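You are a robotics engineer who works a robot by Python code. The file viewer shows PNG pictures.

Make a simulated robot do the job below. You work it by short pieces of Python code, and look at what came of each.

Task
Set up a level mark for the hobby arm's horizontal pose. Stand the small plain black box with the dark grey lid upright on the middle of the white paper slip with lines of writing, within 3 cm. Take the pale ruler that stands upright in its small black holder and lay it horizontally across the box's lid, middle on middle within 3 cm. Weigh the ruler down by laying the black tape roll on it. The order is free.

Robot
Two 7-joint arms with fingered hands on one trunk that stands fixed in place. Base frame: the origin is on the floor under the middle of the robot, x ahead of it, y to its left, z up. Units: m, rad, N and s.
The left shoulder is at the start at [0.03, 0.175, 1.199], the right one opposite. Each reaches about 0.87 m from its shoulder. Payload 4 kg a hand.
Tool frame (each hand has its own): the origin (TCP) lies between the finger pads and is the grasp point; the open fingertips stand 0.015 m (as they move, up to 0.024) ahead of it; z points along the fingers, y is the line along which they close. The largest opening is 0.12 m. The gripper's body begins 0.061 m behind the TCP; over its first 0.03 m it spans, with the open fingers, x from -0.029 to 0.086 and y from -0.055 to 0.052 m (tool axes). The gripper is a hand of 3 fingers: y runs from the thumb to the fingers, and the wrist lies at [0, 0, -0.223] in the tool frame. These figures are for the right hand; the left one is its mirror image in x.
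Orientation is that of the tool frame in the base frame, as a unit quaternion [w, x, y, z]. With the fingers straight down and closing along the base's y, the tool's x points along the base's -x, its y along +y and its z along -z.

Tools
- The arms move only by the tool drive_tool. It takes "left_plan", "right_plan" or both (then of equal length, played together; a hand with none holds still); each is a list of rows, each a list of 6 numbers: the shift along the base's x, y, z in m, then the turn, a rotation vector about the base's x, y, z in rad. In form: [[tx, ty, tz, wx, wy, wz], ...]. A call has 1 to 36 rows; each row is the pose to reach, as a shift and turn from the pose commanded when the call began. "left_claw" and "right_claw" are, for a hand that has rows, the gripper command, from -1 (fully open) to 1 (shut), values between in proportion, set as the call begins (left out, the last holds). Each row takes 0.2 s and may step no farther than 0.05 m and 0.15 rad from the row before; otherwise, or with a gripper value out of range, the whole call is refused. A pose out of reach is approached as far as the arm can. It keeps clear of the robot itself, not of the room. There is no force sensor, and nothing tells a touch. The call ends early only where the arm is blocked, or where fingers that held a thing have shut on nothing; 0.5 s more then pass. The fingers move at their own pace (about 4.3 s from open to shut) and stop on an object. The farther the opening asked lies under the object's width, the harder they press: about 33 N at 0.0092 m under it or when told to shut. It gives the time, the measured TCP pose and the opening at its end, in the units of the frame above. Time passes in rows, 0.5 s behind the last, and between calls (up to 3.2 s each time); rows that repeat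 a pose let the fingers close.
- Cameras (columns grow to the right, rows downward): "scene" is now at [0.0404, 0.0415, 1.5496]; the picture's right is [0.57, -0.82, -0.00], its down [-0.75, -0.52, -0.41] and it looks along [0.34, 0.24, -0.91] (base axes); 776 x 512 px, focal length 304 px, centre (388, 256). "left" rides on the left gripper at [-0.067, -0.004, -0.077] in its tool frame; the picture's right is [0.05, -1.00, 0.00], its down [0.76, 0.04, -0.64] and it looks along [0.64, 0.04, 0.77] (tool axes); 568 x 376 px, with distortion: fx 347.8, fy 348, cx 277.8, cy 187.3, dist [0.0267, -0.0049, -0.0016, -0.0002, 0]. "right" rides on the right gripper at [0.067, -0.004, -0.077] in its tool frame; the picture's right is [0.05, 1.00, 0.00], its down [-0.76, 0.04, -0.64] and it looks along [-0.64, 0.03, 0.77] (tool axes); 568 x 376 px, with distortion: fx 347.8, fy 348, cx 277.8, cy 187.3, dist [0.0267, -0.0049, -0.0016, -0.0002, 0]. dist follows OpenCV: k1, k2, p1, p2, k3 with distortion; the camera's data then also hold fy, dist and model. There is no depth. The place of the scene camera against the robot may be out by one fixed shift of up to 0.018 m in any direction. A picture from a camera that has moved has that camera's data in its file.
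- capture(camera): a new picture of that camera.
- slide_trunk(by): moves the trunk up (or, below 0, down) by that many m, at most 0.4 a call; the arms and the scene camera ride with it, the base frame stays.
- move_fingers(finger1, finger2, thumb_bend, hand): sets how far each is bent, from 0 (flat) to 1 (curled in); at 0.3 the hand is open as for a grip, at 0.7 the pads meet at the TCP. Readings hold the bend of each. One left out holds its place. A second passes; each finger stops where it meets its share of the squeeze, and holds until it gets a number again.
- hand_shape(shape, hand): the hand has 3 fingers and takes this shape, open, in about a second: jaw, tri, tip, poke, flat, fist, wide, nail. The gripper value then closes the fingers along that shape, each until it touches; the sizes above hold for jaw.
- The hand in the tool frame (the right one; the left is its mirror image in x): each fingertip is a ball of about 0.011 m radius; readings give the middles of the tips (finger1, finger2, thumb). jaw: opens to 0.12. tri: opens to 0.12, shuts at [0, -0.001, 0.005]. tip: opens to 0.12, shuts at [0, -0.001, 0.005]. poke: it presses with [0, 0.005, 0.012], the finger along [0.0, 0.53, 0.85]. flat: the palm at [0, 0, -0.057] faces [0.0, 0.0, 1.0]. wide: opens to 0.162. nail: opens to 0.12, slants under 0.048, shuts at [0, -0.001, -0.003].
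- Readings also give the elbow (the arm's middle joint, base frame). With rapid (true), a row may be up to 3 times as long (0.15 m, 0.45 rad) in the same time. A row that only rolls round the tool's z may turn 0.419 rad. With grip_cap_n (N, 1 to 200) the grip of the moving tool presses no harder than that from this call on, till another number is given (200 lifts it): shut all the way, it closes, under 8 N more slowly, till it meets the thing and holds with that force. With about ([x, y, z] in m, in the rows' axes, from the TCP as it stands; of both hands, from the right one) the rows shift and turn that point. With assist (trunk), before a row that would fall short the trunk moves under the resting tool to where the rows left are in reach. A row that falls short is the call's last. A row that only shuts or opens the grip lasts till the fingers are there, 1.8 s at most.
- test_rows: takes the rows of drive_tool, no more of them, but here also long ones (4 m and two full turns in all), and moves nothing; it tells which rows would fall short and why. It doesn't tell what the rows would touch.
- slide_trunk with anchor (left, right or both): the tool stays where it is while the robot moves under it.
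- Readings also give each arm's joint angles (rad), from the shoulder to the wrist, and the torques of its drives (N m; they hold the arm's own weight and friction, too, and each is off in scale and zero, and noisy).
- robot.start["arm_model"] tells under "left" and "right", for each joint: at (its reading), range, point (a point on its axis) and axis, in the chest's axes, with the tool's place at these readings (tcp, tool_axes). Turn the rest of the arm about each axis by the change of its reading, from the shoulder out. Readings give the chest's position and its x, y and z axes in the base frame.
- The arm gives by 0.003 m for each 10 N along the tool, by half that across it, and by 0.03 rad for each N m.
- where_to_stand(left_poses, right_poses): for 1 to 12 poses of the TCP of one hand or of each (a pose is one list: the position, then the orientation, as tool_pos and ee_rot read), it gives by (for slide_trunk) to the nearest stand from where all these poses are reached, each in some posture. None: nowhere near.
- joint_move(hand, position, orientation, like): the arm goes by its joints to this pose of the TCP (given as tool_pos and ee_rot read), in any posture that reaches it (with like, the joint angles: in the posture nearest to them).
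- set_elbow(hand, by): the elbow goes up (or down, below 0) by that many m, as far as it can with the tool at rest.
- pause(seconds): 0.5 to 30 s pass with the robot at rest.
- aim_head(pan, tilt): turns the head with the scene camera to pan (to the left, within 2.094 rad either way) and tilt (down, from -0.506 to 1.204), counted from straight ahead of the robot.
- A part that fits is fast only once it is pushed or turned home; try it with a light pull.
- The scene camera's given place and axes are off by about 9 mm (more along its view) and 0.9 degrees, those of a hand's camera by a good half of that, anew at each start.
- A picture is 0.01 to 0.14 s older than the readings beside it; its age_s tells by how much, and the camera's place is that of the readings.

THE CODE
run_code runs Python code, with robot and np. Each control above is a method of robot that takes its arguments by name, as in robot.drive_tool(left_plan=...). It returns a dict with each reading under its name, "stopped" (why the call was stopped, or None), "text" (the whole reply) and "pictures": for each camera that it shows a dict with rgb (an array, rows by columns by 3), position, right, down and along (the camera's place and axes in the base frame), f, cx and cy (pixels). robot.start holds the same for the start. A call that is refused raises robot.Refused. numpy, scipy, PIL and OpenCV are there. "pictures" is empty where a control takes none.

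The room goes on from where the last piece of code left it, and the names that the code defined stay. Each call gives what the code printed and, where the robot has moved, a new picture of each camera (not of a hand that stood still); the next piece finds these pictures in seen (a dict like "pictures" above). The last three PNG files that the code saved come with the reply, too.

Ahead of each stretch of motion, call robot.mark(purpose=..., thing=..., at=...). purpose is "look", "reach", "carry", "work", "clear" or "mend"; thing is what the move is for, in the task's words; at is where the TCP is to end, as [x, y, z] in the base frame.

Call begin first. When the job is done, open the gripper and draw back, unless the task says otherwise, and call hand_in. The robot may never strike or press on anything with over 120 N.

Request:
begin()

```text
The code runs in /workdir/runs/start0.
t: 0.0
left_tool_pos: [0.3542, 0.398, 1.1668]
left_ee_rot: [0.001, 0.001, 1.0, -0.001]
left_grip_width: 0.12
left_shape: jaw
left_bend: [0.3, 0.3, 0.3]
left_fingertips: [[-0.015, 0.0711, 0.0054], [0.0152, 0.0703, 0.0053], [-0.0003, -0.0715, 0.0031]]
left_joint angles: [0.29, 0.054, -0.136, 1.88, -0.353, 1.086, 1.293]
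left_joint torques: [-3.33, -7.71, 2.61, -8.79, -0.04, 0.02, 0.05]
left_elbow: [0.0823, 0.3065, 1.5023]
right_tool_pos: [0.3775, 0.0182, 1.0991]
right_ee_rot: [0.001, -0.001, 1.0, 0.0]
right_grip_width: 0.1199
right_shape: jaw
right_bend: [0.3, 0.3, 0.3]
right_fingertips: [[0.0155, 0.0705, 0.0043], [-0.0148, 0.0696, 0.0048], [0.0, -0.072, 0.0035]]
right_joint angles: [-0.731, 0.531, -0.199, 1.962, -0.26, 0.862, -0.831]
right_joint torques: [-3.99, -10.85, 0.87, -5.3, 0.01, 0.02, -0.06]
right_elbow: [0.1823, -0.1497, 1.4978]
trunk travel left (down, up): [-0.261, 0.279]
chest position: [0.0012, -0.0001, 1.1989]
chest axes: [[1.0, -0.0004, -0.0003], [0.0004, 1.0, -0.0001], [0.0003, 0.0001, 1.0]]
head pan, tilt: [0.606, 1.143]
at 0 s; pictures: scene, right, left
```

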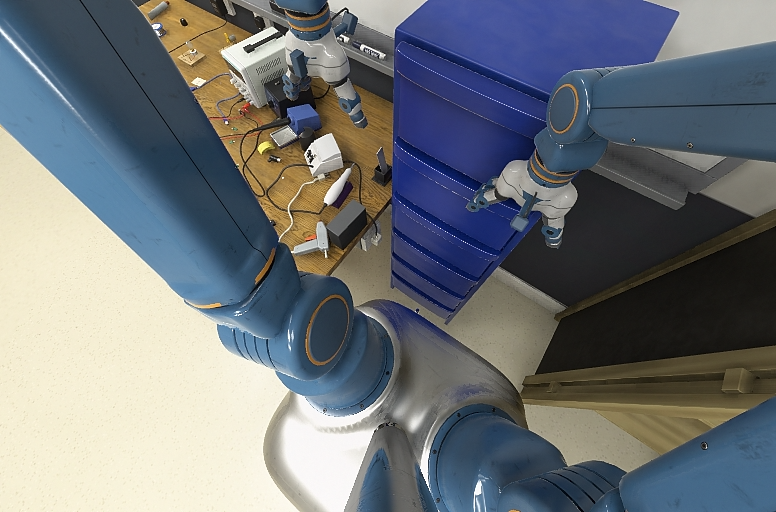

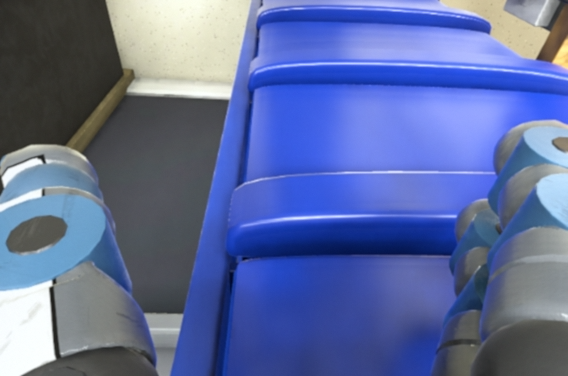

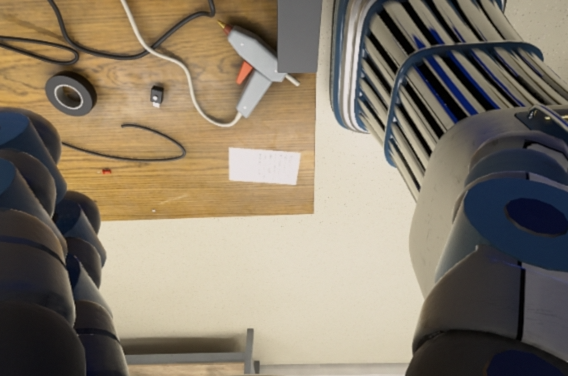

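```python
import numpy as np, cv2
from PIL import Image
S=robot.start
print(S.keys())
for k,p in S['pictures'].items():
    print(k,{a:(b if a!='rgb' else b.shape) for a,b in p.items()})
print(S['arm_model'])
def save(p,name,box=None,s=3):
    im=Image.fromarray(p['rgb'])
    if box: im=im.crop(box)
    im=im.resize((int(im.width*s),int(im.height*s)),Image.LANCZOS)
    im.save(name)
save(S['pictures']['scene'],'a.png',(130,0,430,300),4)
save(S['pictures']['left'],'b.png',None,2.5)
```

```text
dict_keys(['stopped', 'text', 't', 'left_tool_pos', 'left_ee_rot', 'left_grip_width', 'left_shape', 'left_bend', 'left_fingertips', 'left_joint angles', 'left_joint torques', 'left_elbow', 'right_tool_pos', 'right_ee_rot', 'right_grip_width', 'right_shape', 'right_bend', 'right_fingertips', 'right_joint angles', 'right_joint torques', 'right_elbow', 'trunk travel left (down, up)', 'chest position', 'chest axes', 'head pan, tilt', 'pictures', 'arm_model'])
scene {'position': array([0.0404, 0.0415, 1.5496]), 'right': array([ 5.693e-01, -8.221e-01, -1.000e-04]), 'down': array([-0.7482, -0.518 , -0.4146]), 'along': array([ 0.3408,  0.2361, -0.91  ]), 'f': 304.2, 'cx': 388.0, 'cy': 256.0, 'age_s': 0.041, 'rgb': (512, 776, 3)}
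right {'position': array([0.3125, 0.0143, 1.176 ]), 'right': array([-0.0544,  0.9985,  0.0021]), 'down': array([0.7647, 0.0403, 0.6431]), 'along': array([ 0.6421,  0.0366, -0.7658]), 'f': 347.8, 'cx': 277.8, 'cy': 187.3, 'fy': 348.0, 'dist': array([ 0.0267, -0.0049, -0.0016, -0.0002,  0.    ]), 'model': 'radial', 'age_s': 0.051, 'rgb': (376, 568, 3)}
left {'position': array([0.4203, 0.3935, 1.2409]), 'right': array([-0.055 , -0.9985, -0.0012]), 'down': array([-0.764 ,  0.0414,  0.6439]), 'along': array([-0.6428,  0.0363, -0.7651]), 'f': 347.8, 'cx': 277.8, 'cy': 187.3, 'fy': 348.0, 'dist': array([ 0.0267, -0.0049, -0.0016, -0.0002,  0.    ]), 'model': 'radial', 'age_s': 0.048, 'rgb': (376, 568, 3)}
{'left': {'at': [0.28955, 0.05445, -0.13579, 1.88024, -0.35273, 1.0849, 1.29277], 'range': [[-2.25147, 2.25147], [-1.46608, 2.05949], [-2.56563, 2.56563], [0.03491, 2.56563], [-2.86234, 2.86234], [-2.00713, 2.00713], [-3.00197, 3.00197]], 'point': [[0.0297, 0.1201, -0.1501], [0.0297, 0.1749, 0.0002], [0.0348, 0.2106, 0.0933], [0.0797, 0.307, 0.3037], [0.175, 0.3471, 0.2877], [0.3527, 0.3977, 0.1902], [0.3528, 0.3977, 0.1202]], 'axis': [[-0.0003, 0.3428, 0.9394], [-0.2854, 0.9003, -0.3287], [-0.0519, -0.3569, -0.9327], [-0.4123, 0.8583, -0.3055], [-0.8506, -0.2424, 0.4667], [-0.2741, 0.9617, 0.0], [-0.0003, 0.0, 1.0]], 'slides': [False, False, False, False, False, False, False], 'tcp': [0.3528, 0.3978, -0.0324], 'tool_axes': [[-1.0, 0.0003, -0.0003], [0.0003, 1.0, 0.0001], [0.0003, 0.0, -1.0]]}, 'right': {'at': [-0.73199, 0.53093, -0.19967, 1.96123, -0.2597, 0.86184, -0.83095], 'range': [[-2.25147, 2.25147], [-1.46608, 2.05949], [-2.56563, 2.56563], [0.03491, 2.56563], [-2.86234, 2.86234], [-2.00713, 2.00713], [-3.00197, 3.00197]], 'point': [[0.0297, -0.1202, -0.1501], [0.0297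, -0.1751, 0.0002], [0.0672, -0.1729, 0.0927], [0.1823, -0.1475, 0.2968], [0.2604, -0.0887, 0.2593], [0.3776, 0.0181, 0.1233], [0.3776, 0.0181, 0.0533]], 'axis': [[0.0003, 0.343, -0.9394], [-0.6685, 0.6987, 0.2549], [0.3763, 0.0221, 0.9262], [-0.5279, 0.8267, 0.1948], [0.5609, 0.5116, -0.6509], [-0.674, 0.7388, -0.0001], [0.0002, 0.0, -1.0]], 'slides': [False, False, False, False, False, False, False], 'tcp': [0.3776, 0.0181, -0.0993], 'tool_axes': [[-1.0, 0.0003, -0.0002], [0.0003, 1.0, 0.0], [0.0002, 0.0, -1.0]]}}
at 0 s; pictures: a.png, b.png
```

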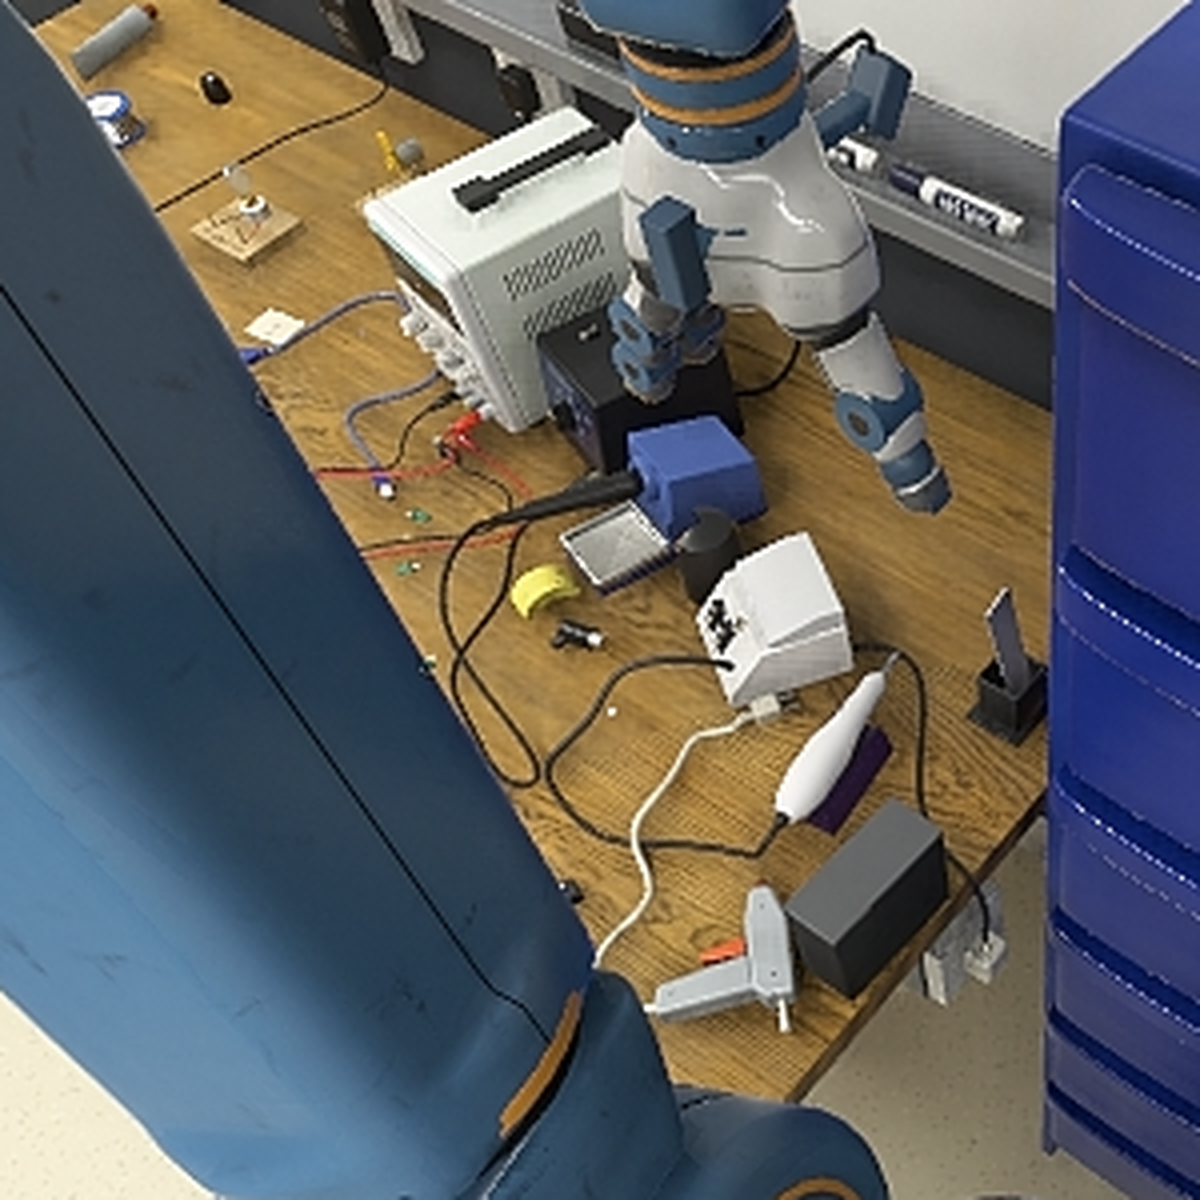

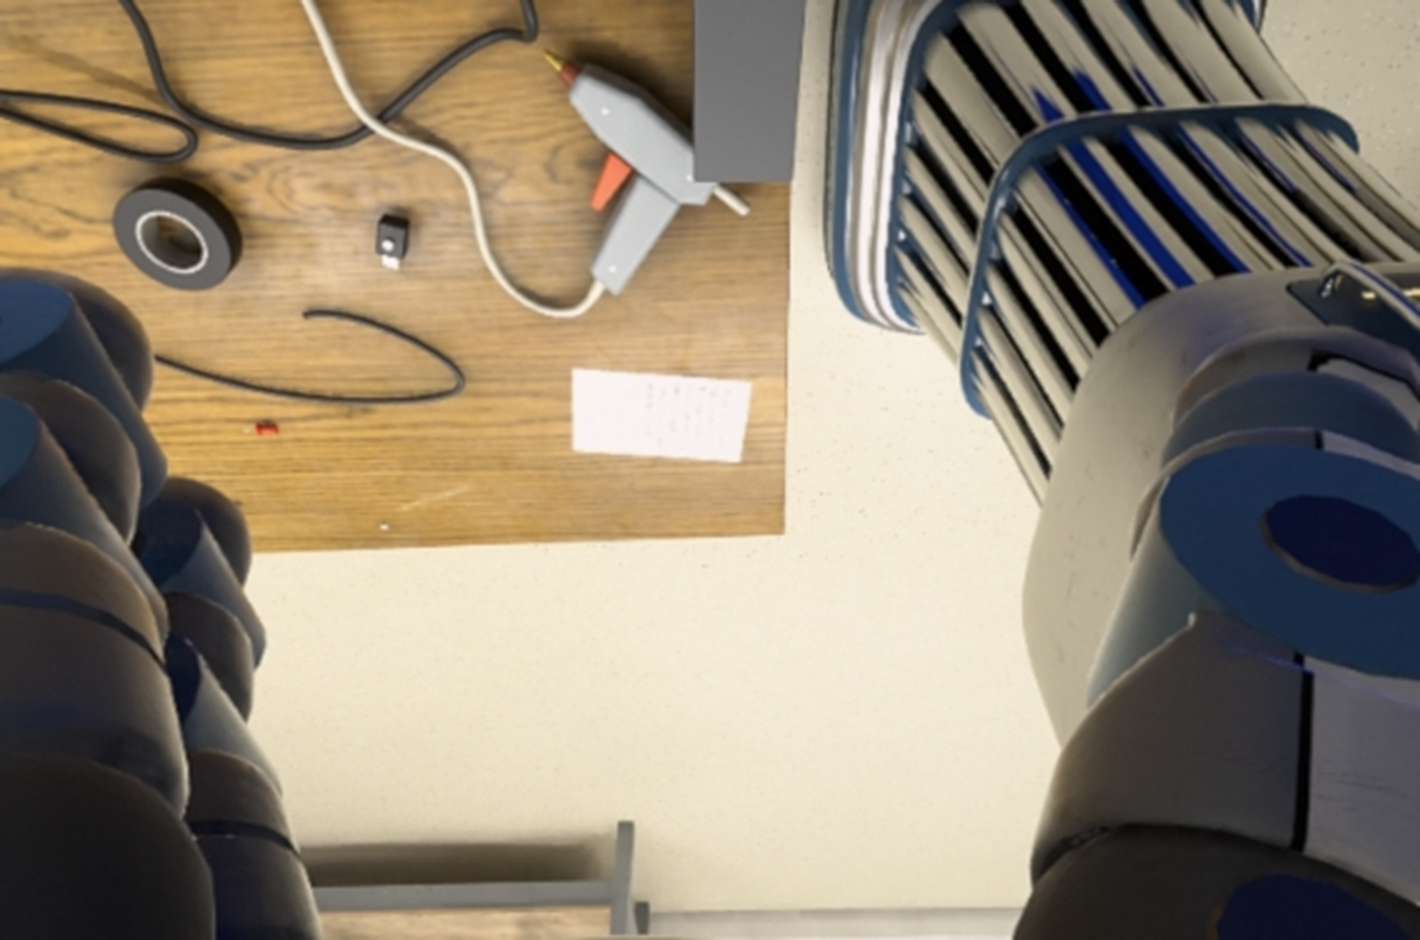

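```python
from scipy.spatial.transform import Rotation as R
def ray(p,u,v):
    if 'dist' in p:
        K=np.array([[p['f'],0,p['cx']],[0,p['fy'],p['cy']],[0,0,1]])
        x,y=cv2.undistortPoints(np.array([[[u,v]]],float),K,np.array(p['dist'])).ravel()
    else:
        x=(u-p['cx'])/p['f'];y=(v-p['cy'])/p['f']
    d=x*np.array(p['right'])+y*np.array(p['down'])+np.array(p['along'])
    return np.array(p['position']),d/np.linalg.norm(d)
def onz(p,u,v,z):
    o,d=ray(p,u,v);return o+d*(z-o[2])/d[2]
def tri(*obs):
    A=np.zeros((3,3));b=np.zeros(3);rs=[]
    for p,u,v in obs:
        o,d=ray(p,u,v);M=np.eye(3)-np.outer(d,d);A+=M;b+=M@o;rs.append((o,M))
    X=np.linalg.solve(A,b)
    return X,[round(float(np.linalg.norm(M@(X-o))),4) for o,M in rs]
def proj(p,X):
    d=np.array(X)-p['position'];c=np.array([d@p['right'],d@p['down'],d@p['along']])
    if 'dist' in p:
        K=np.array([[p['f'],0,p['cx']],[0,p['fy'],p['cy']],[0,0,1]])
        return cv2.projectPoints(c[None],np.zeros(3),np.zeros(3),K,np.array(p['dist']))[0].ravel()
    return np.array([p['cx']+p['f']*c[0]/c[2],p['cy']+p['f']*c[1]/c[2]])
np.set_printoptions(precision=4,suppress=True)
s0=S['pictures']['scene'];l0=S['pictures']['left'];r0=S['pictures']['right']
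sc=lambda u,v:(s0,130+u/4-.5,v/4-.5)
lc=lambda u,v:(l0,u/2.5-.5,v/2.5-.5)
for n,a,b in [('stick',(785,1028),(745,210)),('handle',(655,1008),(603,283)),('boxc1',(787,908),(695,180)),('boxc2',(836,947),(790,181)),('trigger',(703,957),(596,207)),('cross',(637,843),(375,124)),('small',(570,888),(392,232)),('loop',(520,783),(192,140))]:
    print(n,*tri(sc(*a),lc(*b)))
save(s0,'a.png',(300,130,410,280),9)
```

```text
stick [0.2251 0.3775 0.7935] [0.0011, 0.0011]
handle [0.1862 0.4594 0.7943] [0.0003, 0.0003]
boxc1 [0.273  0.4001 0.8664] [0.0029, 0.0029]
boxc2 [0.2693 0.358  0.8633] [0.0033, 0.0033]
trigger [0.2333 0.4563 0.7993] [0.0009, 0.0009]
cross [0.279  0.5621 0.7931] [0.0009, 0.0009]
small [0.2226 0.5705 0.797 ] [0.0013, 0.0013]
loop [0.2708 0.6661 0.7889] [0.0057, 0.0057]
at 0 s; pictures: a.png
```

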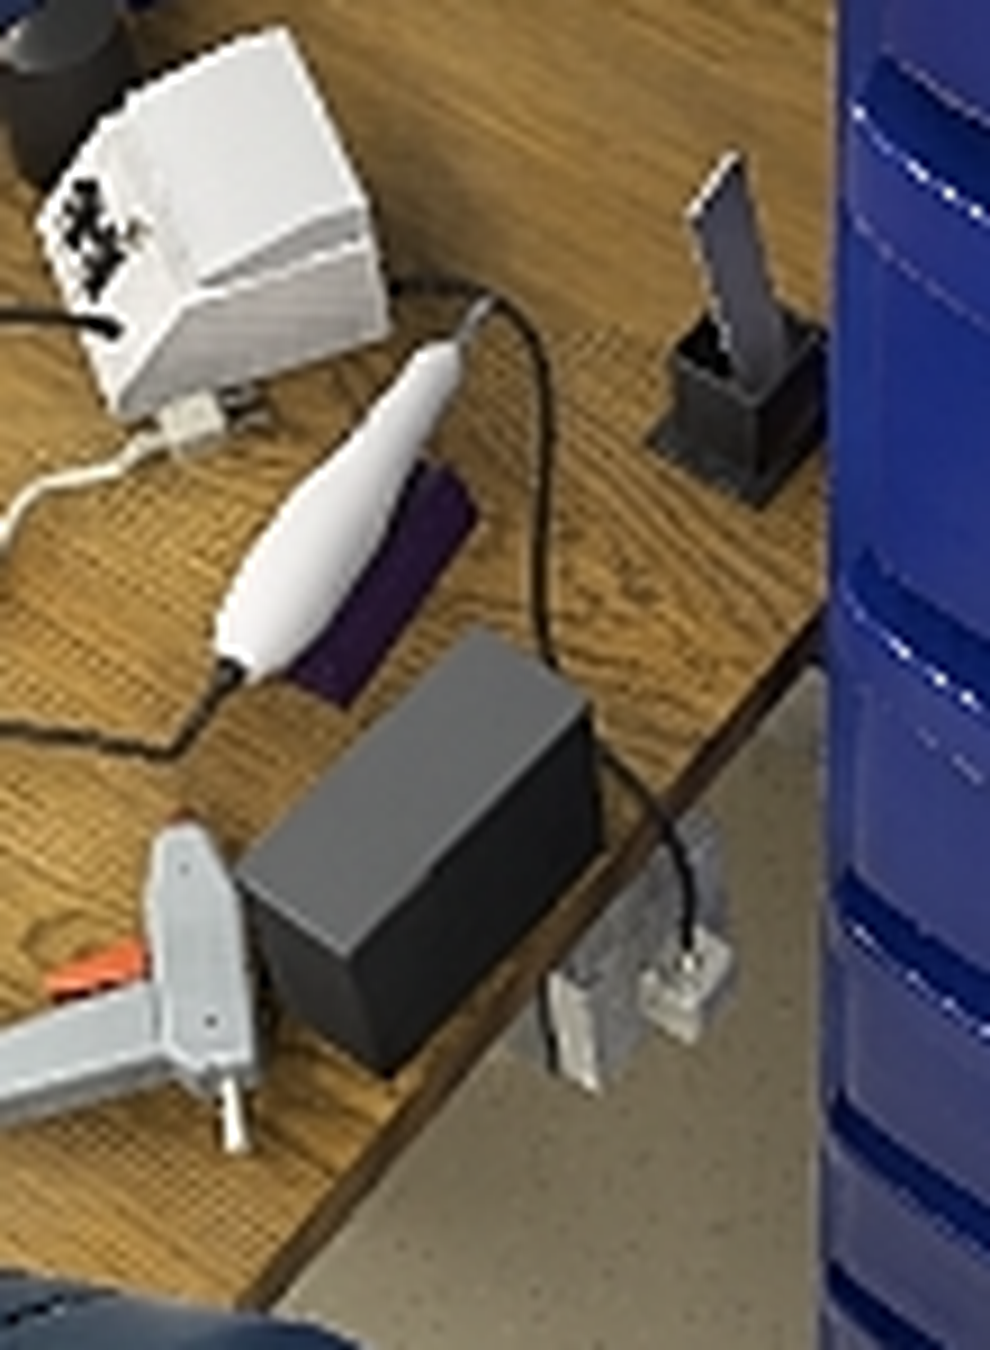

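```python
s9=lambda u,v:(s0,300+u/9-.5,130+v/9-.5)
ZT=0.785
print('box top')
for a in [(238,878),(345,955),(590,700),(478,625)]: print(onz(*s9(*a),0.865))
print('box bottom')
for a in [(385,1078),(607,845),(278,1005)]: print(onz(*s9(*a),ZT))
print('holder base')
for a in [(645,443),(760,510)]: print(onz(*s9(*a),ZT))
for z in (0.82,0.83,0.84):
  print('holder top',z,[onz(*s9(*a),z) for a in [(672,352),(752,408),(822,335)]])
for z in (0.9,0.92,0.94,0.96):
  print('ruler top',z,[onz(*s9(*a),z) for a in [(690,215),(735,153)]])
print('ruler at holder',[onz(*s9(*a),0.83) for a in [(728,360),(785,345)]])
print('slip',[onz(*lc(*a),ZT) for a in [(573,368),(751,381),(740,462),(573,450)]])
print('table',[onz(*lc(*a),ZT) for a in [(784,533),(790,190),(255,552)]])
print('table',[onz(*s9(*a),ZT) for a in [(245,1295),(820,605)]])
print('tape',[onz(*lc(*a),ZT+0.018) for a in [(171,241),(113,230),(231,250),(165,190),(178,290)]])
for z in (1.1,1.2,1.3):
  print('cab',z,[onz(s0,*a,z) for a in [(396,28),(430,0),(679,13),(653,62)]])
print('cab foot',[onz(s0,*a,0) for a in [(392,287),(446,323)]])
```

```text
box top
[0.2731 0.3978 0.865 ]
[0.2709 0.3569 0.865 ]
[0.3794 0.3508 0.865 ]
[0.3817 0.3943 0.865 ]
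box bottom
[0.2711 0.3565 0.785 ]
[0.3775 0.3494 0.785 ]
[0.272  0.3999 0.785 ]
holder base
[0.5149 0.4341 0.785 ]
[0.5142 0.3849 0.785 ]
holder top 0.82 [array([0.5292, 0.4311, 0.82  ]), array([0.5252, 0.3953, 0.82  ]), array([0.5639, 0.3936, 0.82  ])]
holder top 0.83 [array([0.5225, 0.4257, 0.83  ]), array([0.5186, 0.3905, 0.83  ]), array([0.5568, 0.3888, 0.83  ])]
holder top 0.84 [array([0.5158, 0.4204, 0.84  ]), array([0.5119, 0.3856, 0.84  ]), array([0.5496, 0.384 , 0.84  ])]
ruler top 0.9 [array([0.5221, 0.415 , 0.9   ]), array([0.5505, 0.4181, 0.9   ])]
ruler top 0.92 [array([0.5072, 0.4035, 0.92  ]), array([0.5348, 0.4065, 0.92  ])]
ruler top 0.94 [array([0.4924, 0.392 , 0.94  ]), array([0.519 , 0.3949, 0.94  ])]
ruler top 0.96 [array([0.4776, 0.3805, 0.96  ]), array([0.5033, 0.3833, 0.96  ])]
ruler at holder [array([0.5303, 0.4085, 0.83  ]), array([0.5463, 0.3965, 0.83  ])]
slip [array([0.1239, 0.487 , 0.785 ]), array([0.1082, 0.3763, 0.785 ]), array([0.0423, 0.3847, 0.785 ]), array([0.0588, 0.4966, 0.785 ])]
table [array([-0.0267,  0.3541,  0.785 ]), array([0.2305, 0.3537, 0.785 ]), array([-0.0251,  0.7454,  0.785 ])]
table [array([0.1905, 0.3462, 0.785 ]), array([0.4936, 0.3458, 0.785 ])]
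tape [array([0.2265, 0.6857, 0.803 ]), array([0.2339, 0.7132, 0.803 ]), array([0.22 , 0.656, 0.803]), array([0.2539, 0.6762, 0.803 ]), array([0.1979, 0.6948, 0.803 ])]
cab 1.1 [array([0.7281, 0.4937, 1.1   ]), array([0.881, 0.489, 1.1  ]), array([ 1.1922, -0.0645,  1.1   ]), array([ 0.9553, -0.0627,  1.1   ])]
cab 1.2 [array([0.5751, 0.3931, 1.2   ]), array([0.694 , 0.3895, 1.2   ]), array([ 0.936, -0.041,  1.2  ]), array([ 0.7518, -0.0396,  1.2   ])]
cab 1.3 [array([0.4222, 0.2925, 1.3   ]), array([0.5071, 0.2899, 1.3   ]), array([ 0.6798, -0.0174,  1.3   ]), array([ 0.5483, -0.0164,  1.3   ])]
cab foot [array([0.4831, 0.3222, 0.    ]), array([ 0.4808, -0.0123,  0.    ])]
at 0 s; pictures: none, as the robot has not moved
```

```python
from scipy.optimize import least_squares
from scipy.spatial.transform import Slerp
AM=S['arm_model']['left']
q0=np.array(AM['at']);PT=np.array(AM['point']);AX=np.array(AM['axis']);RG=np.array(AM['range'])
AX/=np.linalg.norm(AX,axis=1)[:,None]
CH=np.array(S['chest position'])
def fk(q,ch=None):
    ch=CH if ch is None else ch
    Rm=np.eye(3);t=np.zeros(3);pts=[]
    for i in range(7):
        pts.append(Rm@PT[i]+t+ch)
        Ri=R.from_rotvec(AX[i]*(q[i]-q0[i])).as_matrix()
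        t=t+Rm@(PT[i]-Ri@PT[i]);Rm=Rm@Ri
    return Rm@np.array(AM['tcp'])+t+ch, Rm@np.array(AM['tool_axes']).T, np.array(pts)
def ik(p,Rt,qi,ch=None,w=0.003):
    def f(q):
        a,b,_=fk(q,ch)
        return np.r_[a-p,0.3*R.from_matrix(b@Rt.as_matrix().T).as_rotvec(),w*(q-qi)]
    r=least_squares(f,np.clip(qi,RG[:,0]+.02,RG[:,1]-.02),bounds=(RG[:,0]+.01,RG[:,1]-.01))
    return r.x,np.linalg.norm(r.fun[:6])
def frame(z,y):
    z=np.array(z,float);z/=np.linalg.norm(z);y=np.array(y,float);y-=z*(y@z);y/=np.linalg.norm(y)
    return R.from_matrix(np.c_[np.cross(y,z),y,z])
def wxyz(r):
    q=r.as_quat();return [q[3],q[0],q[1],q[2]]
def fromw(q): return R.from_quat([q[1],q[2],q[3],q[0]])
D=np.radians
def down(yaw): return R.from_euler('z',D(yaw))*frame([0,0,-1],[0,1,0])
cmd={'p':np.array([0.354,0.398,1.1666]),'r':down(0)}
def rel(poses,base=None):
    b=base or cmd
    return [list(map(float,np.r_[np.array(p)-b['p'],(r*b['r'].inv()).as_rotvec()])) for p,r in poses]
def tilt(a,yaw=0): return R.from_euler('z',D(yaw))*frame([np.sin(D(a)),0,-np.cos(D(a))],[0,1,0])
def flat(phi,up=1): return frame([np.cos(D(phi)),np.sin(D(phi)),0],[0,0,up])
def sim(poses,q=None,start=None,n=8,ch=None):
    q=q0.copy() if q is None else np.array(q);pp,rr=start or (cmd['p'],cmd['r'])
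    for p,r in poses:
        sl=Slerp([0,1],R.concatenate([rr,r]));me=0
        for s in np.linspace(0,1,n+1)[1:]:
            q,e=ik(pp+(np.array(p)-pp)*s,sl(s),q,ch);me=max(me,e)
        pts=fk(q,ch)[2]
        print(np.array(p),'q',q.round(2),'err %.4f'%me,'elbow',pts[3].round(3),'wrist',pts[5].round(3))
        pp,rr=np.array(p),r
    return q
for yaw in (0,90,-90):
    seq=[([0.326,0.375,0.84],down(-2)),([0.326,0.375,0.90],down(-2)),([0.083,0.436,0.9],down(yaw)),([0.083,0.436,0.84],down(yaw))]
    sim(seq)
    print(robot.test_rows(left_plan=rel(seq))['text'])
for up,pos,phi,a in ((1,[0.13,0.436,0.87],120,60),(-1,[0.083,0.39,0.87],140,50)):
    seq=[([0.535,0.41,0.89],tilt(a)),([0.535,0.41,0.97],tilt(a)),([0.35,0.47,1.0],tilt(a,30)),(np.array(pos)+[0,0,.06],flat(phi,up)),(pos,flat(phi,up))]
    sim(seq)
    print(robot.test_rows(left_plan=rel(seq))['text'])
    print(robot.where_to_stand(left_poses=[list(p)+wxyz(r) for p,r in seq])['text'])
```

```text
[0.326 0.375 0.84 ] q [ 0.39  0.77 -0.33  2.1  -0.52  0.11  1.43] err 0.0000 elbow [0.263 0.351 1.364] wrist [0.326 0.375 1.063]
[0.326 0.375 0.9  ] q [ 0.37  0.58 -0.31  2.16 -0.51  0.24  1.41] err 0.0000 elbow [0.224 0.345 1.413] wrist [0.326 0.375 1.123]
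[0.083 0.436 0.9  ] q [ 1.08  0.37 -0.33  2.48 -0.91 -0.06  1.12] err 0.0001 elbow [0.092 0.409 1.431] wrist [0.083 0.436 1.123]
[0.083 0.436 0.84 ] q [ 0.97  0.64 -0.47  2.4  -0.78 -0.27  1.05] err 0.0000 elbow [0.145 0.442 1.366] wrist [0.083 0.436 1.063]
every row is in reach
left fingertips at the last pose, as now bent (base frame): [[0.097, 0.507, 0.835], [0.067, 0.507, 0.835], [0.082, 0.364, 0.837]]
[0.326 0.375 0.84 ] q [ 0.39  0.77 -0.33  2.1  -0.52  0.11  1.43] err 0.0000 elbow [0.263 0.351 1.364] wrist [0.326 0.375 1.063]
[0.326 0.375 0.9  ] q [ 0.37  0.58 -0.31  2.16 -0.51  0.24  1.41] err 0.0000 elbow [0.224 0.345 1.413] wrist [0.326 0.375 1.123]
[0.083 0.436 0.9  ] q [ 1.19  0.36 -0.21  2.48 -0.13 -0.04  1.9 ] err 0.0000 elbow [0.08  0.411 1.431] wrist [0.083 0.436 1.123]
[0.083 0.436 0.84 ] q [ 1.24  0.59 -0.17  2.4  -0.13 -0.19  1.91] err 0.0000 elbow [0.094 0.455 1.371] wrist [0.083 0.436 1.063]
every row is in reach
left fingertips at the last pose, as now bent (base frame): [[0.011, 0.451, 0.835], [0.011, 0.421, 0.835], [0.154, 0.436, 0.837]]
[0.326 0.375 0.84 ] q [ 0.39  0.77 -0.33  2.1  -0.52  0.11  1.43] err 0.0000 elbow [0.263 0.351 1.364] wrist [0.326 0.375 1.063]
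[0.326 0.375 0.9  ] q [ 0.37  0.58 -0.31  2.16 -0.51  0.24  1.41] err 0.0000 elbow [0.224 0.345 1.413] wrist [0.326 0.375 1.123]
[0.083 0.436 0.9  ] q [ 0.72  0.46 -0.73  2.48 -1.38 -0.23  0.07] err 0.0001 elbow [0.144 0.396 1.423] wrist [0.083 0.436 1.123]
[0.083 0.436 0.84 ] q [ 0.71  0.76 -0.77  2.4  -1.07 -0.44 -0.14] err 0.0000 elbow [0.202 0.421 1.348] wrist [0.083 0.436 1.063]
every row is in reach
left fingertips at the last pose, as now bent (base frame): [[0.153, 0.421, 0.835], [0.153, 0.451, 0.835], [0.01, 0.436, 0.837]]
[0.535 0.41  0.89 ] q [ 1.14  1.01  0.5   1.87 -0.59 -0.58  0.97] err 0.0001 elbow [0.17  0.475 1.25 ] wrist [0.342 0.41  1.001]
[0.535 0.41  0.97 ] q [ 1.14  0.79  0.56  2.   -0.51 -0.52  1.01] err 0.0000 elbow [0.155 0.461 1.322] wrist [0.342 0.41  1.081]
[0.35 0.47 1.  ] q [ 1.39  0.51  0.47  2.52 -0.25 -1.03  1.07] err 0.0000 elbow [0.081 0.441 1.395] wrist [0.183 0.374 1.111]
[0.13  0.436 0.93 ] q [ 0.75  1.25  0.1   2.22  1.54 -2.    0.52] err 0.0225 elbow [0.272 0.407 1.191] wrist [0.241 0.243 0.93 ]
[0.13  0.436 0.87 ] q [ 0.77  1.41  0.06  2.04  1.48 -1.97  0.5 ] err 0.0000 elbow [0.273 0.397 1.136] wrist [0.241 0.243 0.87 ]
left hand would fall short: row 4, 5 (row 4: joint 4 at its end (1 is at the shoulder); short by 0.217 m and 1.745 rad; another posture of the arm reaches the last pose; with assist the robot looks for a place from which the rows are in reach)
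left fingertips at the last pose, as now bent (base frame): [[0.14, 0.448, 0.941], [0.114, 0.433, 0.941], [0.128, 0.438, 0.798]]
by: 0.0
[0.535 0.41  0.89 ] q [ 0.98  0.9   0.36  1.86 -0.43 -0.43  1.01] err 0.0000 elbow [0.199 0.449 1.291] wrist [0.364 0.41  1.033]
[0.535 0.41  0.97 ] q [ 0.97  0.69  0.41  1.96 -0.38 -0.33  1.06] err 0.0000 elbow [0.176 0.431 1.357] wrist [0.364 0.41  1.113]
[0.35 0.47 1.  ] q [ 1.16  0.36  0.28  2.48 -0.16 -0.75  1.17] err 0.0000 elbow [0.1   0.402 1.434] wrist [0.202 0.385 1.143]
[0.083 0.39  0.93 ] q [ 2.24  2.05  1.14  2.11 -0.95 -2.    1.64] err 0.2277 elbow [-0.123  0.349  0.958] wrist [0.182 0.36  0.907]
[0.083 0.39  0.87 ] q [ 2.24  2.05  1.01  1.96 -0.75 -2.    1.97] err 0.2269 elbow [-0.123  0.345  0.956] wrist [0.165 0.348 0.844]
every row is in reach
left fingertips at the last pose, as now bent (base frame): [[0.069, 0.382, 0.799], [0.088, 0.405, 0.799], [0.08, 0.392, 0.942]]
by: 0.0
at 0 s; pictures: scene
```

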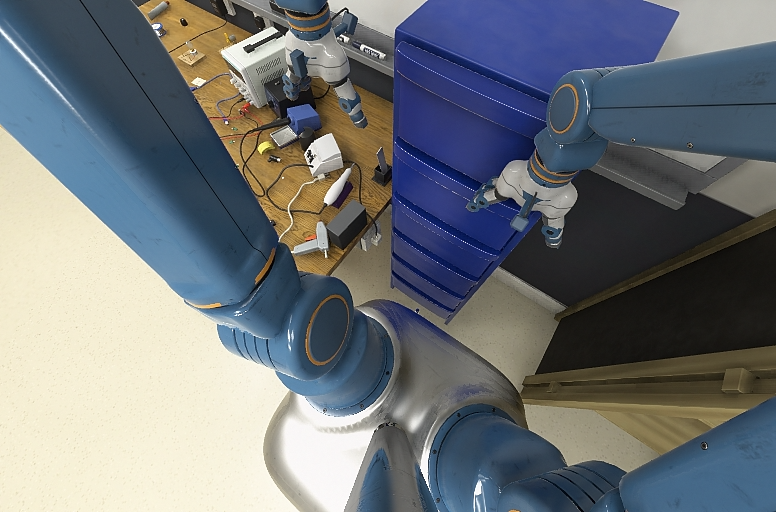

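```python
rng=np.random.default_rng(0)
def margin(q): return np.min(np.minimum(q-RG[:,0],RG[:,1]-q))
mid=RG.mean(1);half=(RG[:,1]-RG[:,0])/2
def ikm(p,Rt,qi,ch):
    def f(q):
        a,b,_=fk(q,ch)
        m=np.minimum(q-RG[:,0],RG[:,1]-q)
        return np.r_[a-p,0.3*R.from_matrix(b@Rt.as_matrix().T).as_rotvec(),0.0005*(q-qi),0.01*np.maximum(0,0.6-m)**2]
    r=least_squares(f,np.clip(qi,RG[:,0]+.02,RG[:,1]-.02),bounds=(RG[:,0]+.01,RG[:,1]-.01),max_nfev=30)
    return r.x,np.linalg.norm(r.fun[:6])
import time;t0=time.time()
for dz in (0,0.15):
  for up in (1,-1):
    for phi in (60,90,110,130,150):
        a=60;d=D(phi+up*a);p=np.array([0.083,0.436,0.87])-0.045*np.array([np.cos(d),np.sin(d),0])
        out=[]
        for qi in ([0.8,1.1,0.1,1.8,1.3,-1.7,0.5 if up>0 else -2.5],[0.8,1.1,0.1,1.8,-1.8,1.7,0.5 if up<0 else -2.5]):
            q,e=ikm(p,flat(phi,up),np.array(qi),CH+[0,0,dz])
            out.append('%s e%.3f m%.2f'%(q.round(2),e,margin(q)))
        print(dz,up,phi,*out)
print(time.time()-t0)
```

```text
0 1 60 [ 0.24  2.05 -0.5   2.32  1.32 -2.    1.24] e0.020 m0.01 [ 0.24  2.05 -0.5   2.32 -1.82  2.   -1.9 ] e0.020 m0.01
0 1 90 [ 0.18  1.76 -0.38  2.25  1.5  -1.63  0.92] e0.000 m0.30 [ 0.18  1.76 -0.38  2.25 -1.65  1.63 -2.22] e0.000 m0.30
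0 1 110 [ 0.27  1.55 -0.33  2.13  1.64 -1.53  0.63] e0.000 m0.44 [ 0.27  1.55 -0.33  2.13 -1.5   1.53 -2.52] e0.000 m0.44
0 1 130 [ 0.42  1.4  -0.27  1.95  1.82 -1.52  0.36] e0.000 m0.48 [ 0.51  1.38 -0.19  1.95 -1.38  1.62 -2.76] e0.000 m0.24
0 1 150 [ 0.53  1.34 -0.27  1.74  2.05 -1.54  0.12] e0.000 m0.47 [ 0.76  1.31 -0.01  1.74 -1.28  1.76 -2.93] e0.000 m0.07
0 -1 60 [ 0.46  2.05 -0.68  2.3   1.19 -2.   -1.82] e0.051 m0.01 [ 0.46  2.05 -0.68  2.3  -1.95  2.    1.32] e0.051 m0.01
0 -1 90 [ 0.36  1.92 -0.41  2.29  1.46 -1.74 -1.98] e0.000 m0.14 [ 0.36  1.92 -0.41  2.29 -1.69  1.74  1.16] e0.000 m0.14
0 -1 110 [ 0.36  1.68 -0.29  2.24  1.63 -1.57 -2.25] e0.000 m0.32 [ 0.36  1.68 -0.29  2.24 -1.51  1.57  0.89] e0.000 m0.32
0 -1 130 [ 0.45  1.49 -0.2   2.11  1.83 -1.53 -2.52] e0.000 m0.45 [ 0.44  1.49 -0.21  2.11 -1.31  1.52  0.62] e0.000 m0.45
0 -1 150 [ 0.67  1.36 -0.04  1.93  1.98 -1.65 -2.71] e0.000 m0.29 [ 0.54  1.37 -0.16  1.93 -1.08  1.53  0.37] e0.000 m0.48
0.15 1 60 [ 0.55  2.05 -0.48  1.86  0.95 -2.    0.77] e0.059 m0.01 [ 0.55  2.05 -0.48  1.86 -2.19  2.   -2.37] e0.059 m0.01
0.15 1 90 [ 0.5   2.03 -0.34  1.65  1.33 -1.8   0.64] e0.000 m0.03 [ 0.5   2.03 -0.34  1.65 -1.81  1.8  -2.5 ] e0.000 m0.03
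0.15 1 110 [ 0.55  1.9  -0.25  1.53  1.51 -1.68  0.45] e0.000 m0.16 [ 0.54  1.9  -0.26  1.53 -1.63  1.68 -2.7 ] e0.000 m0.16
0.15 1 130 [ 0.62  1.82 -0.21  1.35  1.73 -1.63  0.23] e0.000 m0.24 [ 0.67  1.81 -0.16  1.35 -1.47  1.68 -2.91] e0.000 m0.10
0.15 1 150 [ 0.7   1.8  -0.23  1.1   1.99 -1.63 -0.  ] e0.000 m0.26 [ 0.96  1.75  0.15  1.21 -1.56  1.89 -2.99] e0.016 m0.01
0.15 -1 60 [ 0.78  2.05 -0.63  1.81  0.8  -2.   -2.32] e0.074 m0.01 [ 0.78  2.05 -0.63  1.81 -2.34  2.    0.82] e0.073 m0.01
0.15 -1 90 [ 0.8   2.05 -0.34  1.7   1.13 -2.   -2.39] e0.004 m0.01 [ 0.8   2.05 -0.34  1.7  -2.02  2.    0.75] e0.004 m0.01
0.15 -1 110 [ 0.63  1.98 -0.25  1.64  1.48 -1.73 -2.49] e0.000 m0.08 [ 0.63  1.98 -0.25  1.64 -1.66  1.73  0.65] e0.000 m0.08
0.15 -1 130 [ 0.66  1.87 -0.16  1.52  1.71 -1.65 -2.68] e0.000 m0.19 [ 0.65  1.87 -0.17  1.52 -1.42  1.64  0.46] e0.000 m0.19
0.15 -1 150 [ 0.79  1.79 -0.03  1.33  1.85 -1.72 -2.86] e0.000 m0.14 [ 0.68  1.8  -0.15  1.33 -1.15  1.61  0.24] e0.000 m0.26
1.4125423431396484
at 0 s; pictures: none, as the robot has not moved
```

```python
def path(wps,v=0.035,w=0.12,blend=0.25,start=None,nmin=2):
    st=start or cmd
    P=[np.array(st['p'],float)]+[np.array(p,float) for p,r in wps];Rs=[st['r']]+[r for p,r in wps]
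    L=[max(np.linalg.norm(P[i+1]-P[i])/v,(Rs[i+1]*Rs[i].inv()).magnitude()/w,1e-3) for i in range(len(wps))]
    T=np.r_[0,np.cumsum(L)];sl=Slerp(T,R.concatenate(Rs));P=np.array(P)
    def at(t):
        h=min(blend*6,t,T[-1]-t) if len(wps)>1 else 0
        ts=np.clip(t+np.linspace(-h,h,9),0,T[-1])
        return np.array([np.interp(ts,T,P[:,k]).mean() for k in range(3)]),sl(ts).mean()
    n=max(nmin,int(np.ceil(T[-1]+1.7)))
    sp=np.ones(n);sp[0]=0.5;sp[-1]=0.3
    if n>3: sp[-2]=0.65;sp[1]=0.85
    ts=np.cumsum(sp)/sp.sum()*T[-1]
    return [at(min(t,T[-1])) for t in ts]
last={}
def play(poses,width=None,**kw):
    global last
    if width is not None: kw['left_claw']=float(np.clip(1-width/0.06,-1,1))
    r=robot.drive_tool(left_plan=rel(poses),**kw);last=r
    cmd['p'],cmd['r']=np.array(poses[-1][0]),poses[-1][1]
    print('rows',len(poses),'stopped',r['stopped'],'t',r['t'],'pos',r['left_tool_pos'],'cmd',cmd['p'],'roterr',(fromw(r['left_ee_rot'])*cmd['r'].inv()).as_rotvec(),'w',r['left_grip_width'],'q',r['left_joint angles'],'chest',r['chest position'])
    if r['stopped']: print(r['text'])
    return r
def go(wps,width=None,v=0.035,w=0.12,blend=0.25,**kw):
    return play(path(wps,v,w,blend),width,**kw)
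robot.mark(purpose='reach',thing='small plain black box with the dark grey lid',at=[0.326,0.376,0.84])
r=go([([0.326,0.376,0.93],down(-2))],width=0.08)
print(r['text'])
```

```text
rows 9 stopped None t 2.3 pos [0.3269, 0.3752, 0.9292] cmd [0.326 0.376 0.93 ] roterr [ 0.0021  0.004  -0.0011] w 0.0801 q [0.358, 0.496, -0.284, 2.176, -0.508, 0.325, 1.407] chest [0.0011, -0.0002, 1.1989]
t: 2.3
left_tool_pos: [0.3269, 0.3752, 0.9292]
left_ee_rot: [-0.002, 0.018, 1.0, 0.001]
left_grip_width: 0.0801
left_shape: jaw
left_bend: [0.43, 0.43, 0.43]
left_fingertips: [[-0.0147, 0.0513, 0.0042], [0.0154, 0.0517, 0.0039], [-0.0007, -0.0512, 0.0037]]
left_joint angles: [0.358, 0.496, -0.284, 2.176, -0.508, 0.325, 1.407]
left_joint torques: [-5.22, -9.86, 0.97, -4.69, -0.09, -0.09, 0.04]
left_elbow: [0.2042, 0.3411, 1.4365]
right_tool_pos: [0.3778, 0.0183, 1.0988]
right_ee_rot: [0.001, -0.001, 1.0, 0.0]
right_grip_width: 0.1199
right_shape: jaw
right_bend: [0.3, 0.3, 0.3]
right_fingertips: [[0.0155, 0.0705, 0.0043], [-0.0148, 0.0696, 0.0048], [0.0, -0.072, 0.0035]]
right_joint angles: [-0.731, 0.532, -0.199, 1.96, -0.26, 0.862, -0.831]
right_joint torques: [-4.08, -11.12, 0.61, -5.87, 0.01, 0.04, 0.0]
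right_elbow: [0.1823, -0.1497, 1.4978]
left joints allow a turn about the tool's z of: [5.061, -3.142]
trunk travel left (down, up): [-0.261, 0.279]
chest position: [0.0011, -0.0002, 1.1989]
chest axes: [[1.0, -0.0004, -0.0003], [0.0004, 1.0, 0.0], [0.0003, 0.0, 1.0]]
head pan, tilt: [0.606, 1.143]
at 2 s; pictures: scene, left
```

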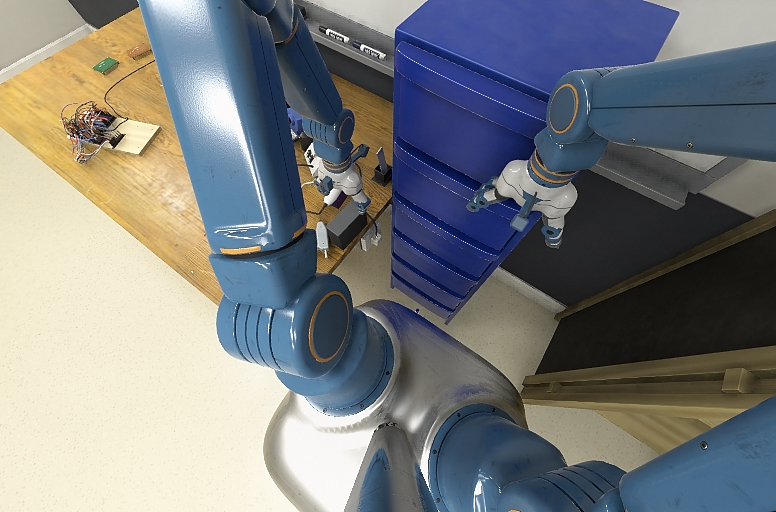

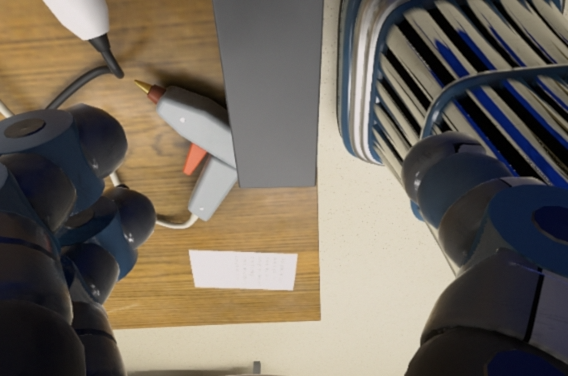

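```python
l1=seen['left'];s1=seen['scene']
print({k:v for k,v in l1.items() if k!='rgb'})
save(l1,'a.png',(110,0,350,340),4)
save(l0,'b.png',(190,0,340,230),6)
```

```text
{'position': array([0.3945, 0.3695, 1.0045]), 'right': array([-0.0915, -0.9958, -0.0031]), 'down': array([-0.7608,  0.068 ,  0.6453]), 'along': array([-0.6424,  0.0613, -0.7639]), 'f': 347.8, 'cx': 277.8, 'cy': 187.3, 'fy': 348.0, 'dist': array([ 0.0267, -0.0049, -0.0016, -0.0002,  0.    ]), 'model': 'radial', 'age_s': 0.054}
at 2 s; pictures: a.png, b.png
```

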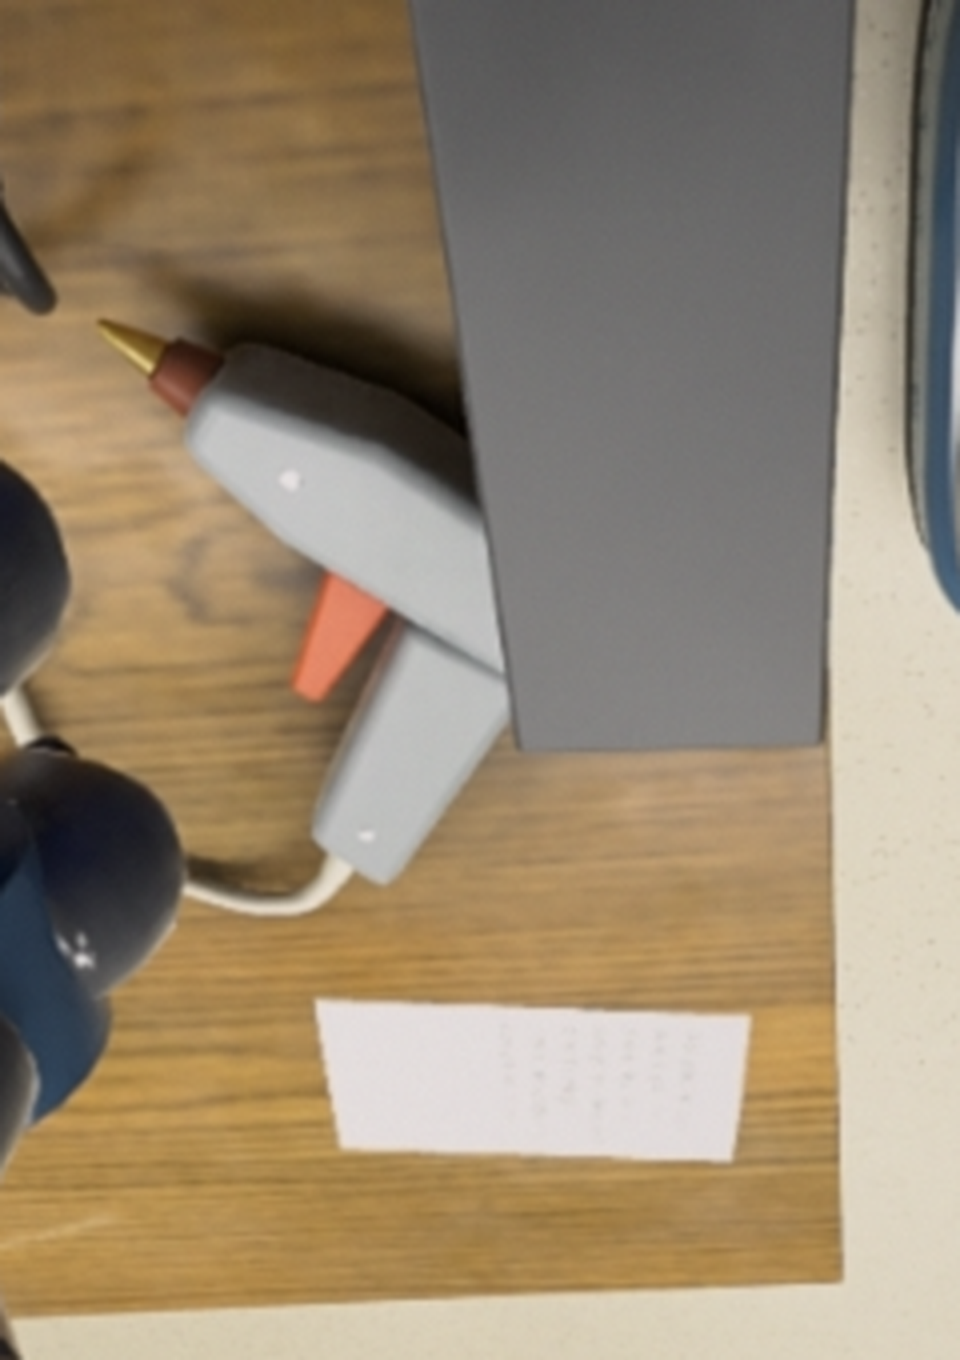

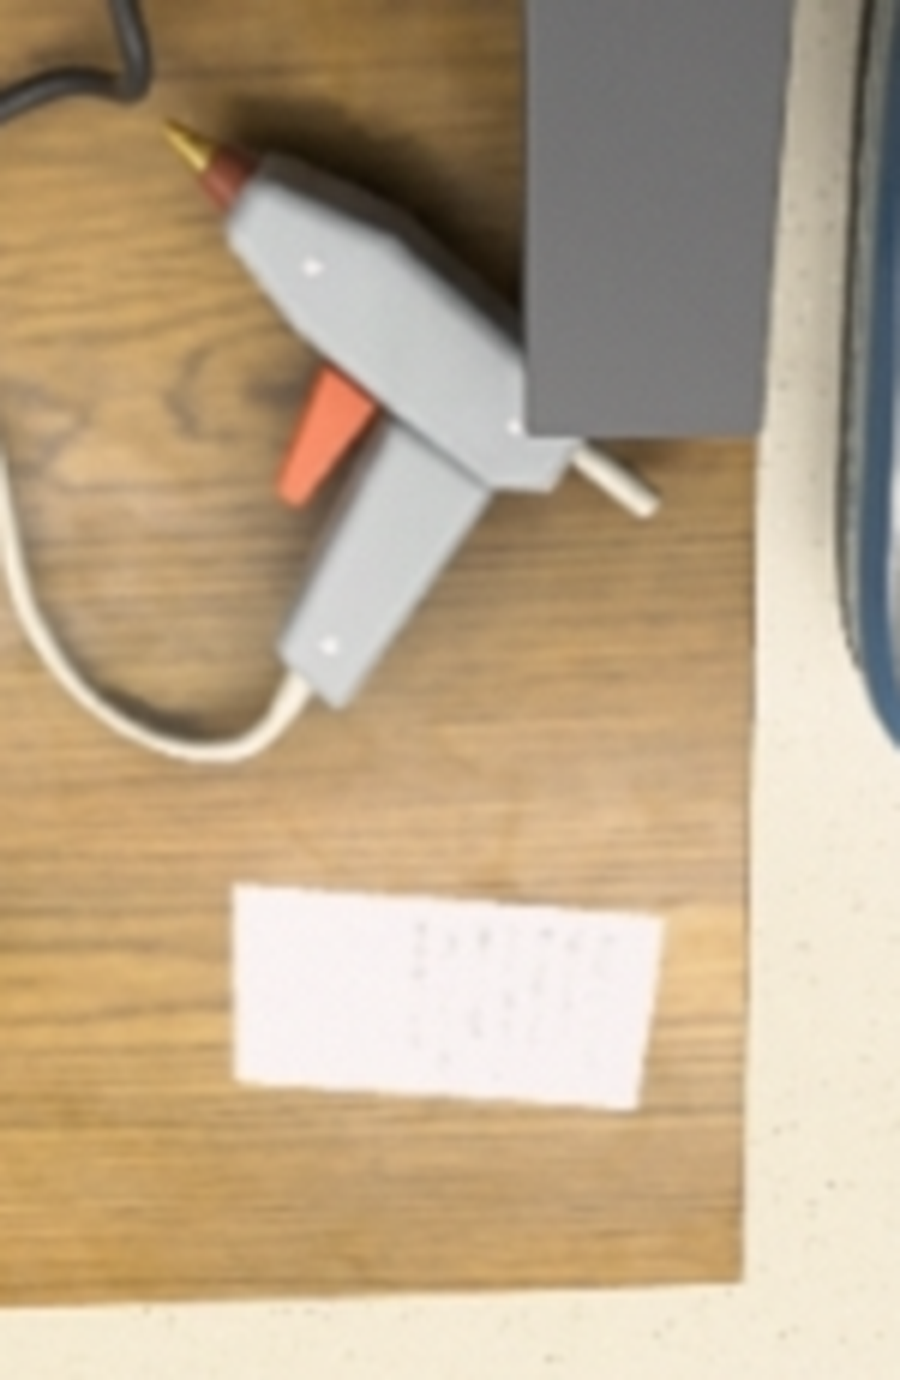

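```python
A=lambda u,v:(l1,110+u/4-.5,v/4-.5);B=lambda u,v:(l0,190+u/6-.5,v/6-.5)
OBS={}
for n,a,b in [('s1',(315,998),(233,883)),('s2',(751,1016),(664,917)),('s3',(733,1162),(638,1110)),('s4',(340,1148),(236,1080)),('tc',(843,1282),(744,1281)),('b1',(518,752),(527,437)),('b2',(824,744),(762,436)),('noz',(100,324),(167,123)),('sc1',(289,480),(312,266)),('sc2',(365,835),(329,645))]:
    OBS[n]=[A(*a),B(*b)]
    print(n,*tri(*OBS[n]))
for z in (0.86,0.865): print([onz(*A(*a),z) for a in [(411,0),(856,0),(518,752),(824,744)]])
```

```text
s1 [0.1065 0.4942 0.7572] [0.001, 0.001]
s2 [0.0881 0.3757 0.7566] [0.0009, 0.0009]
s3 [0.0193 0.3849 0.7575] [0.0013, 0.0013]
s4 [0.0387 0.5034 0.7588] [0.0013, 0.0013]
tc [-0.0538  0.3522  0.758 ] [0.0011, 0.0011]
b1 [0.2628 0.4042 0.8463] [0.0012, 0.0012]
b2 [0.2593 0.3588 0.8446] [0.001, 0.001]
noz [0.3045 0.4758 0.7761] [0.0011, 0.0011]
sc1 [0.2772 0.4487 0.7844] [0.001, 0.001]
sc2 [0.1895 0.4559 0.783 ] [0.0012, 0.0012]
[array([0.3659, 0.397 , 0.86  ]), array([0.3622, 0.3559, 0.86  ]), array([0.2747, 0.4021, 0.86  ]), array([0.2724, 0.3607, 0.86  ])]
[array([0.3669, 0.396 , 0.865 ]), array([0.3633, 0.3563, 0.865 ]), array([0.2789, 0.401 , 0.865 ]), array([0.2767, 0.361 , 0.865 ])]
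at 2 s; pictures: none, as the robot has not moved
```

```python
from PIL import ImageDraw
def tipsw(r,h='left'):
    return fromw(r[h+'_ee_rot']).apply(np.array(r[h+'_fingertips']))+np.array(r[h+'_tool_pos'])
def overlay(p,name,box,s,balls=(),lines=(),gain=1.0,rad=0.011):
    a=(255*(p['rgb']/255.)**(1/gain)).astype(np.uint8)
    im=Image.fromarray(a).crop(box);im=im.resize((int(im.width*s),int(im.height*s)),Image.LANCZOS);d=ImageDraw.Draw(im)
    f=lambda X:tuple((proj(p,X)+.5-np.array(box[:2]))*s)
    for c in balls:
        v=c-p['position'];v/=np.linalg.norm(v);e1=np.cross(v,[0,0,1]);e1/=np.linalg.norm(e1);e2=np.cross(v,e1)
        for t in np.linspace(0,2*np.pi,40):
            x,y=f(c+rad*(np.cos(t)*e1+np.sin(t)*e2));d.ellipse([x-1,y-1,x+1,y+1],fill=(255,0,0))
    for L in lines: d.line([f(X) for X in L],fill=(0,255,0),width=1)
    im.save(name)
r1=r
overlay(l1,'a.png',(0,60,568,330),2.6,tipsw(r1),gain=1.6)
overlay(s0,'b.png',(270,40,390,140),8,tipsw(S))
overlay(s0,'c.png',(450,160,590,260),8,tipsw(S,'right'))
```

```text
at 2 s; pictures: a.png, b.png, c.png
```

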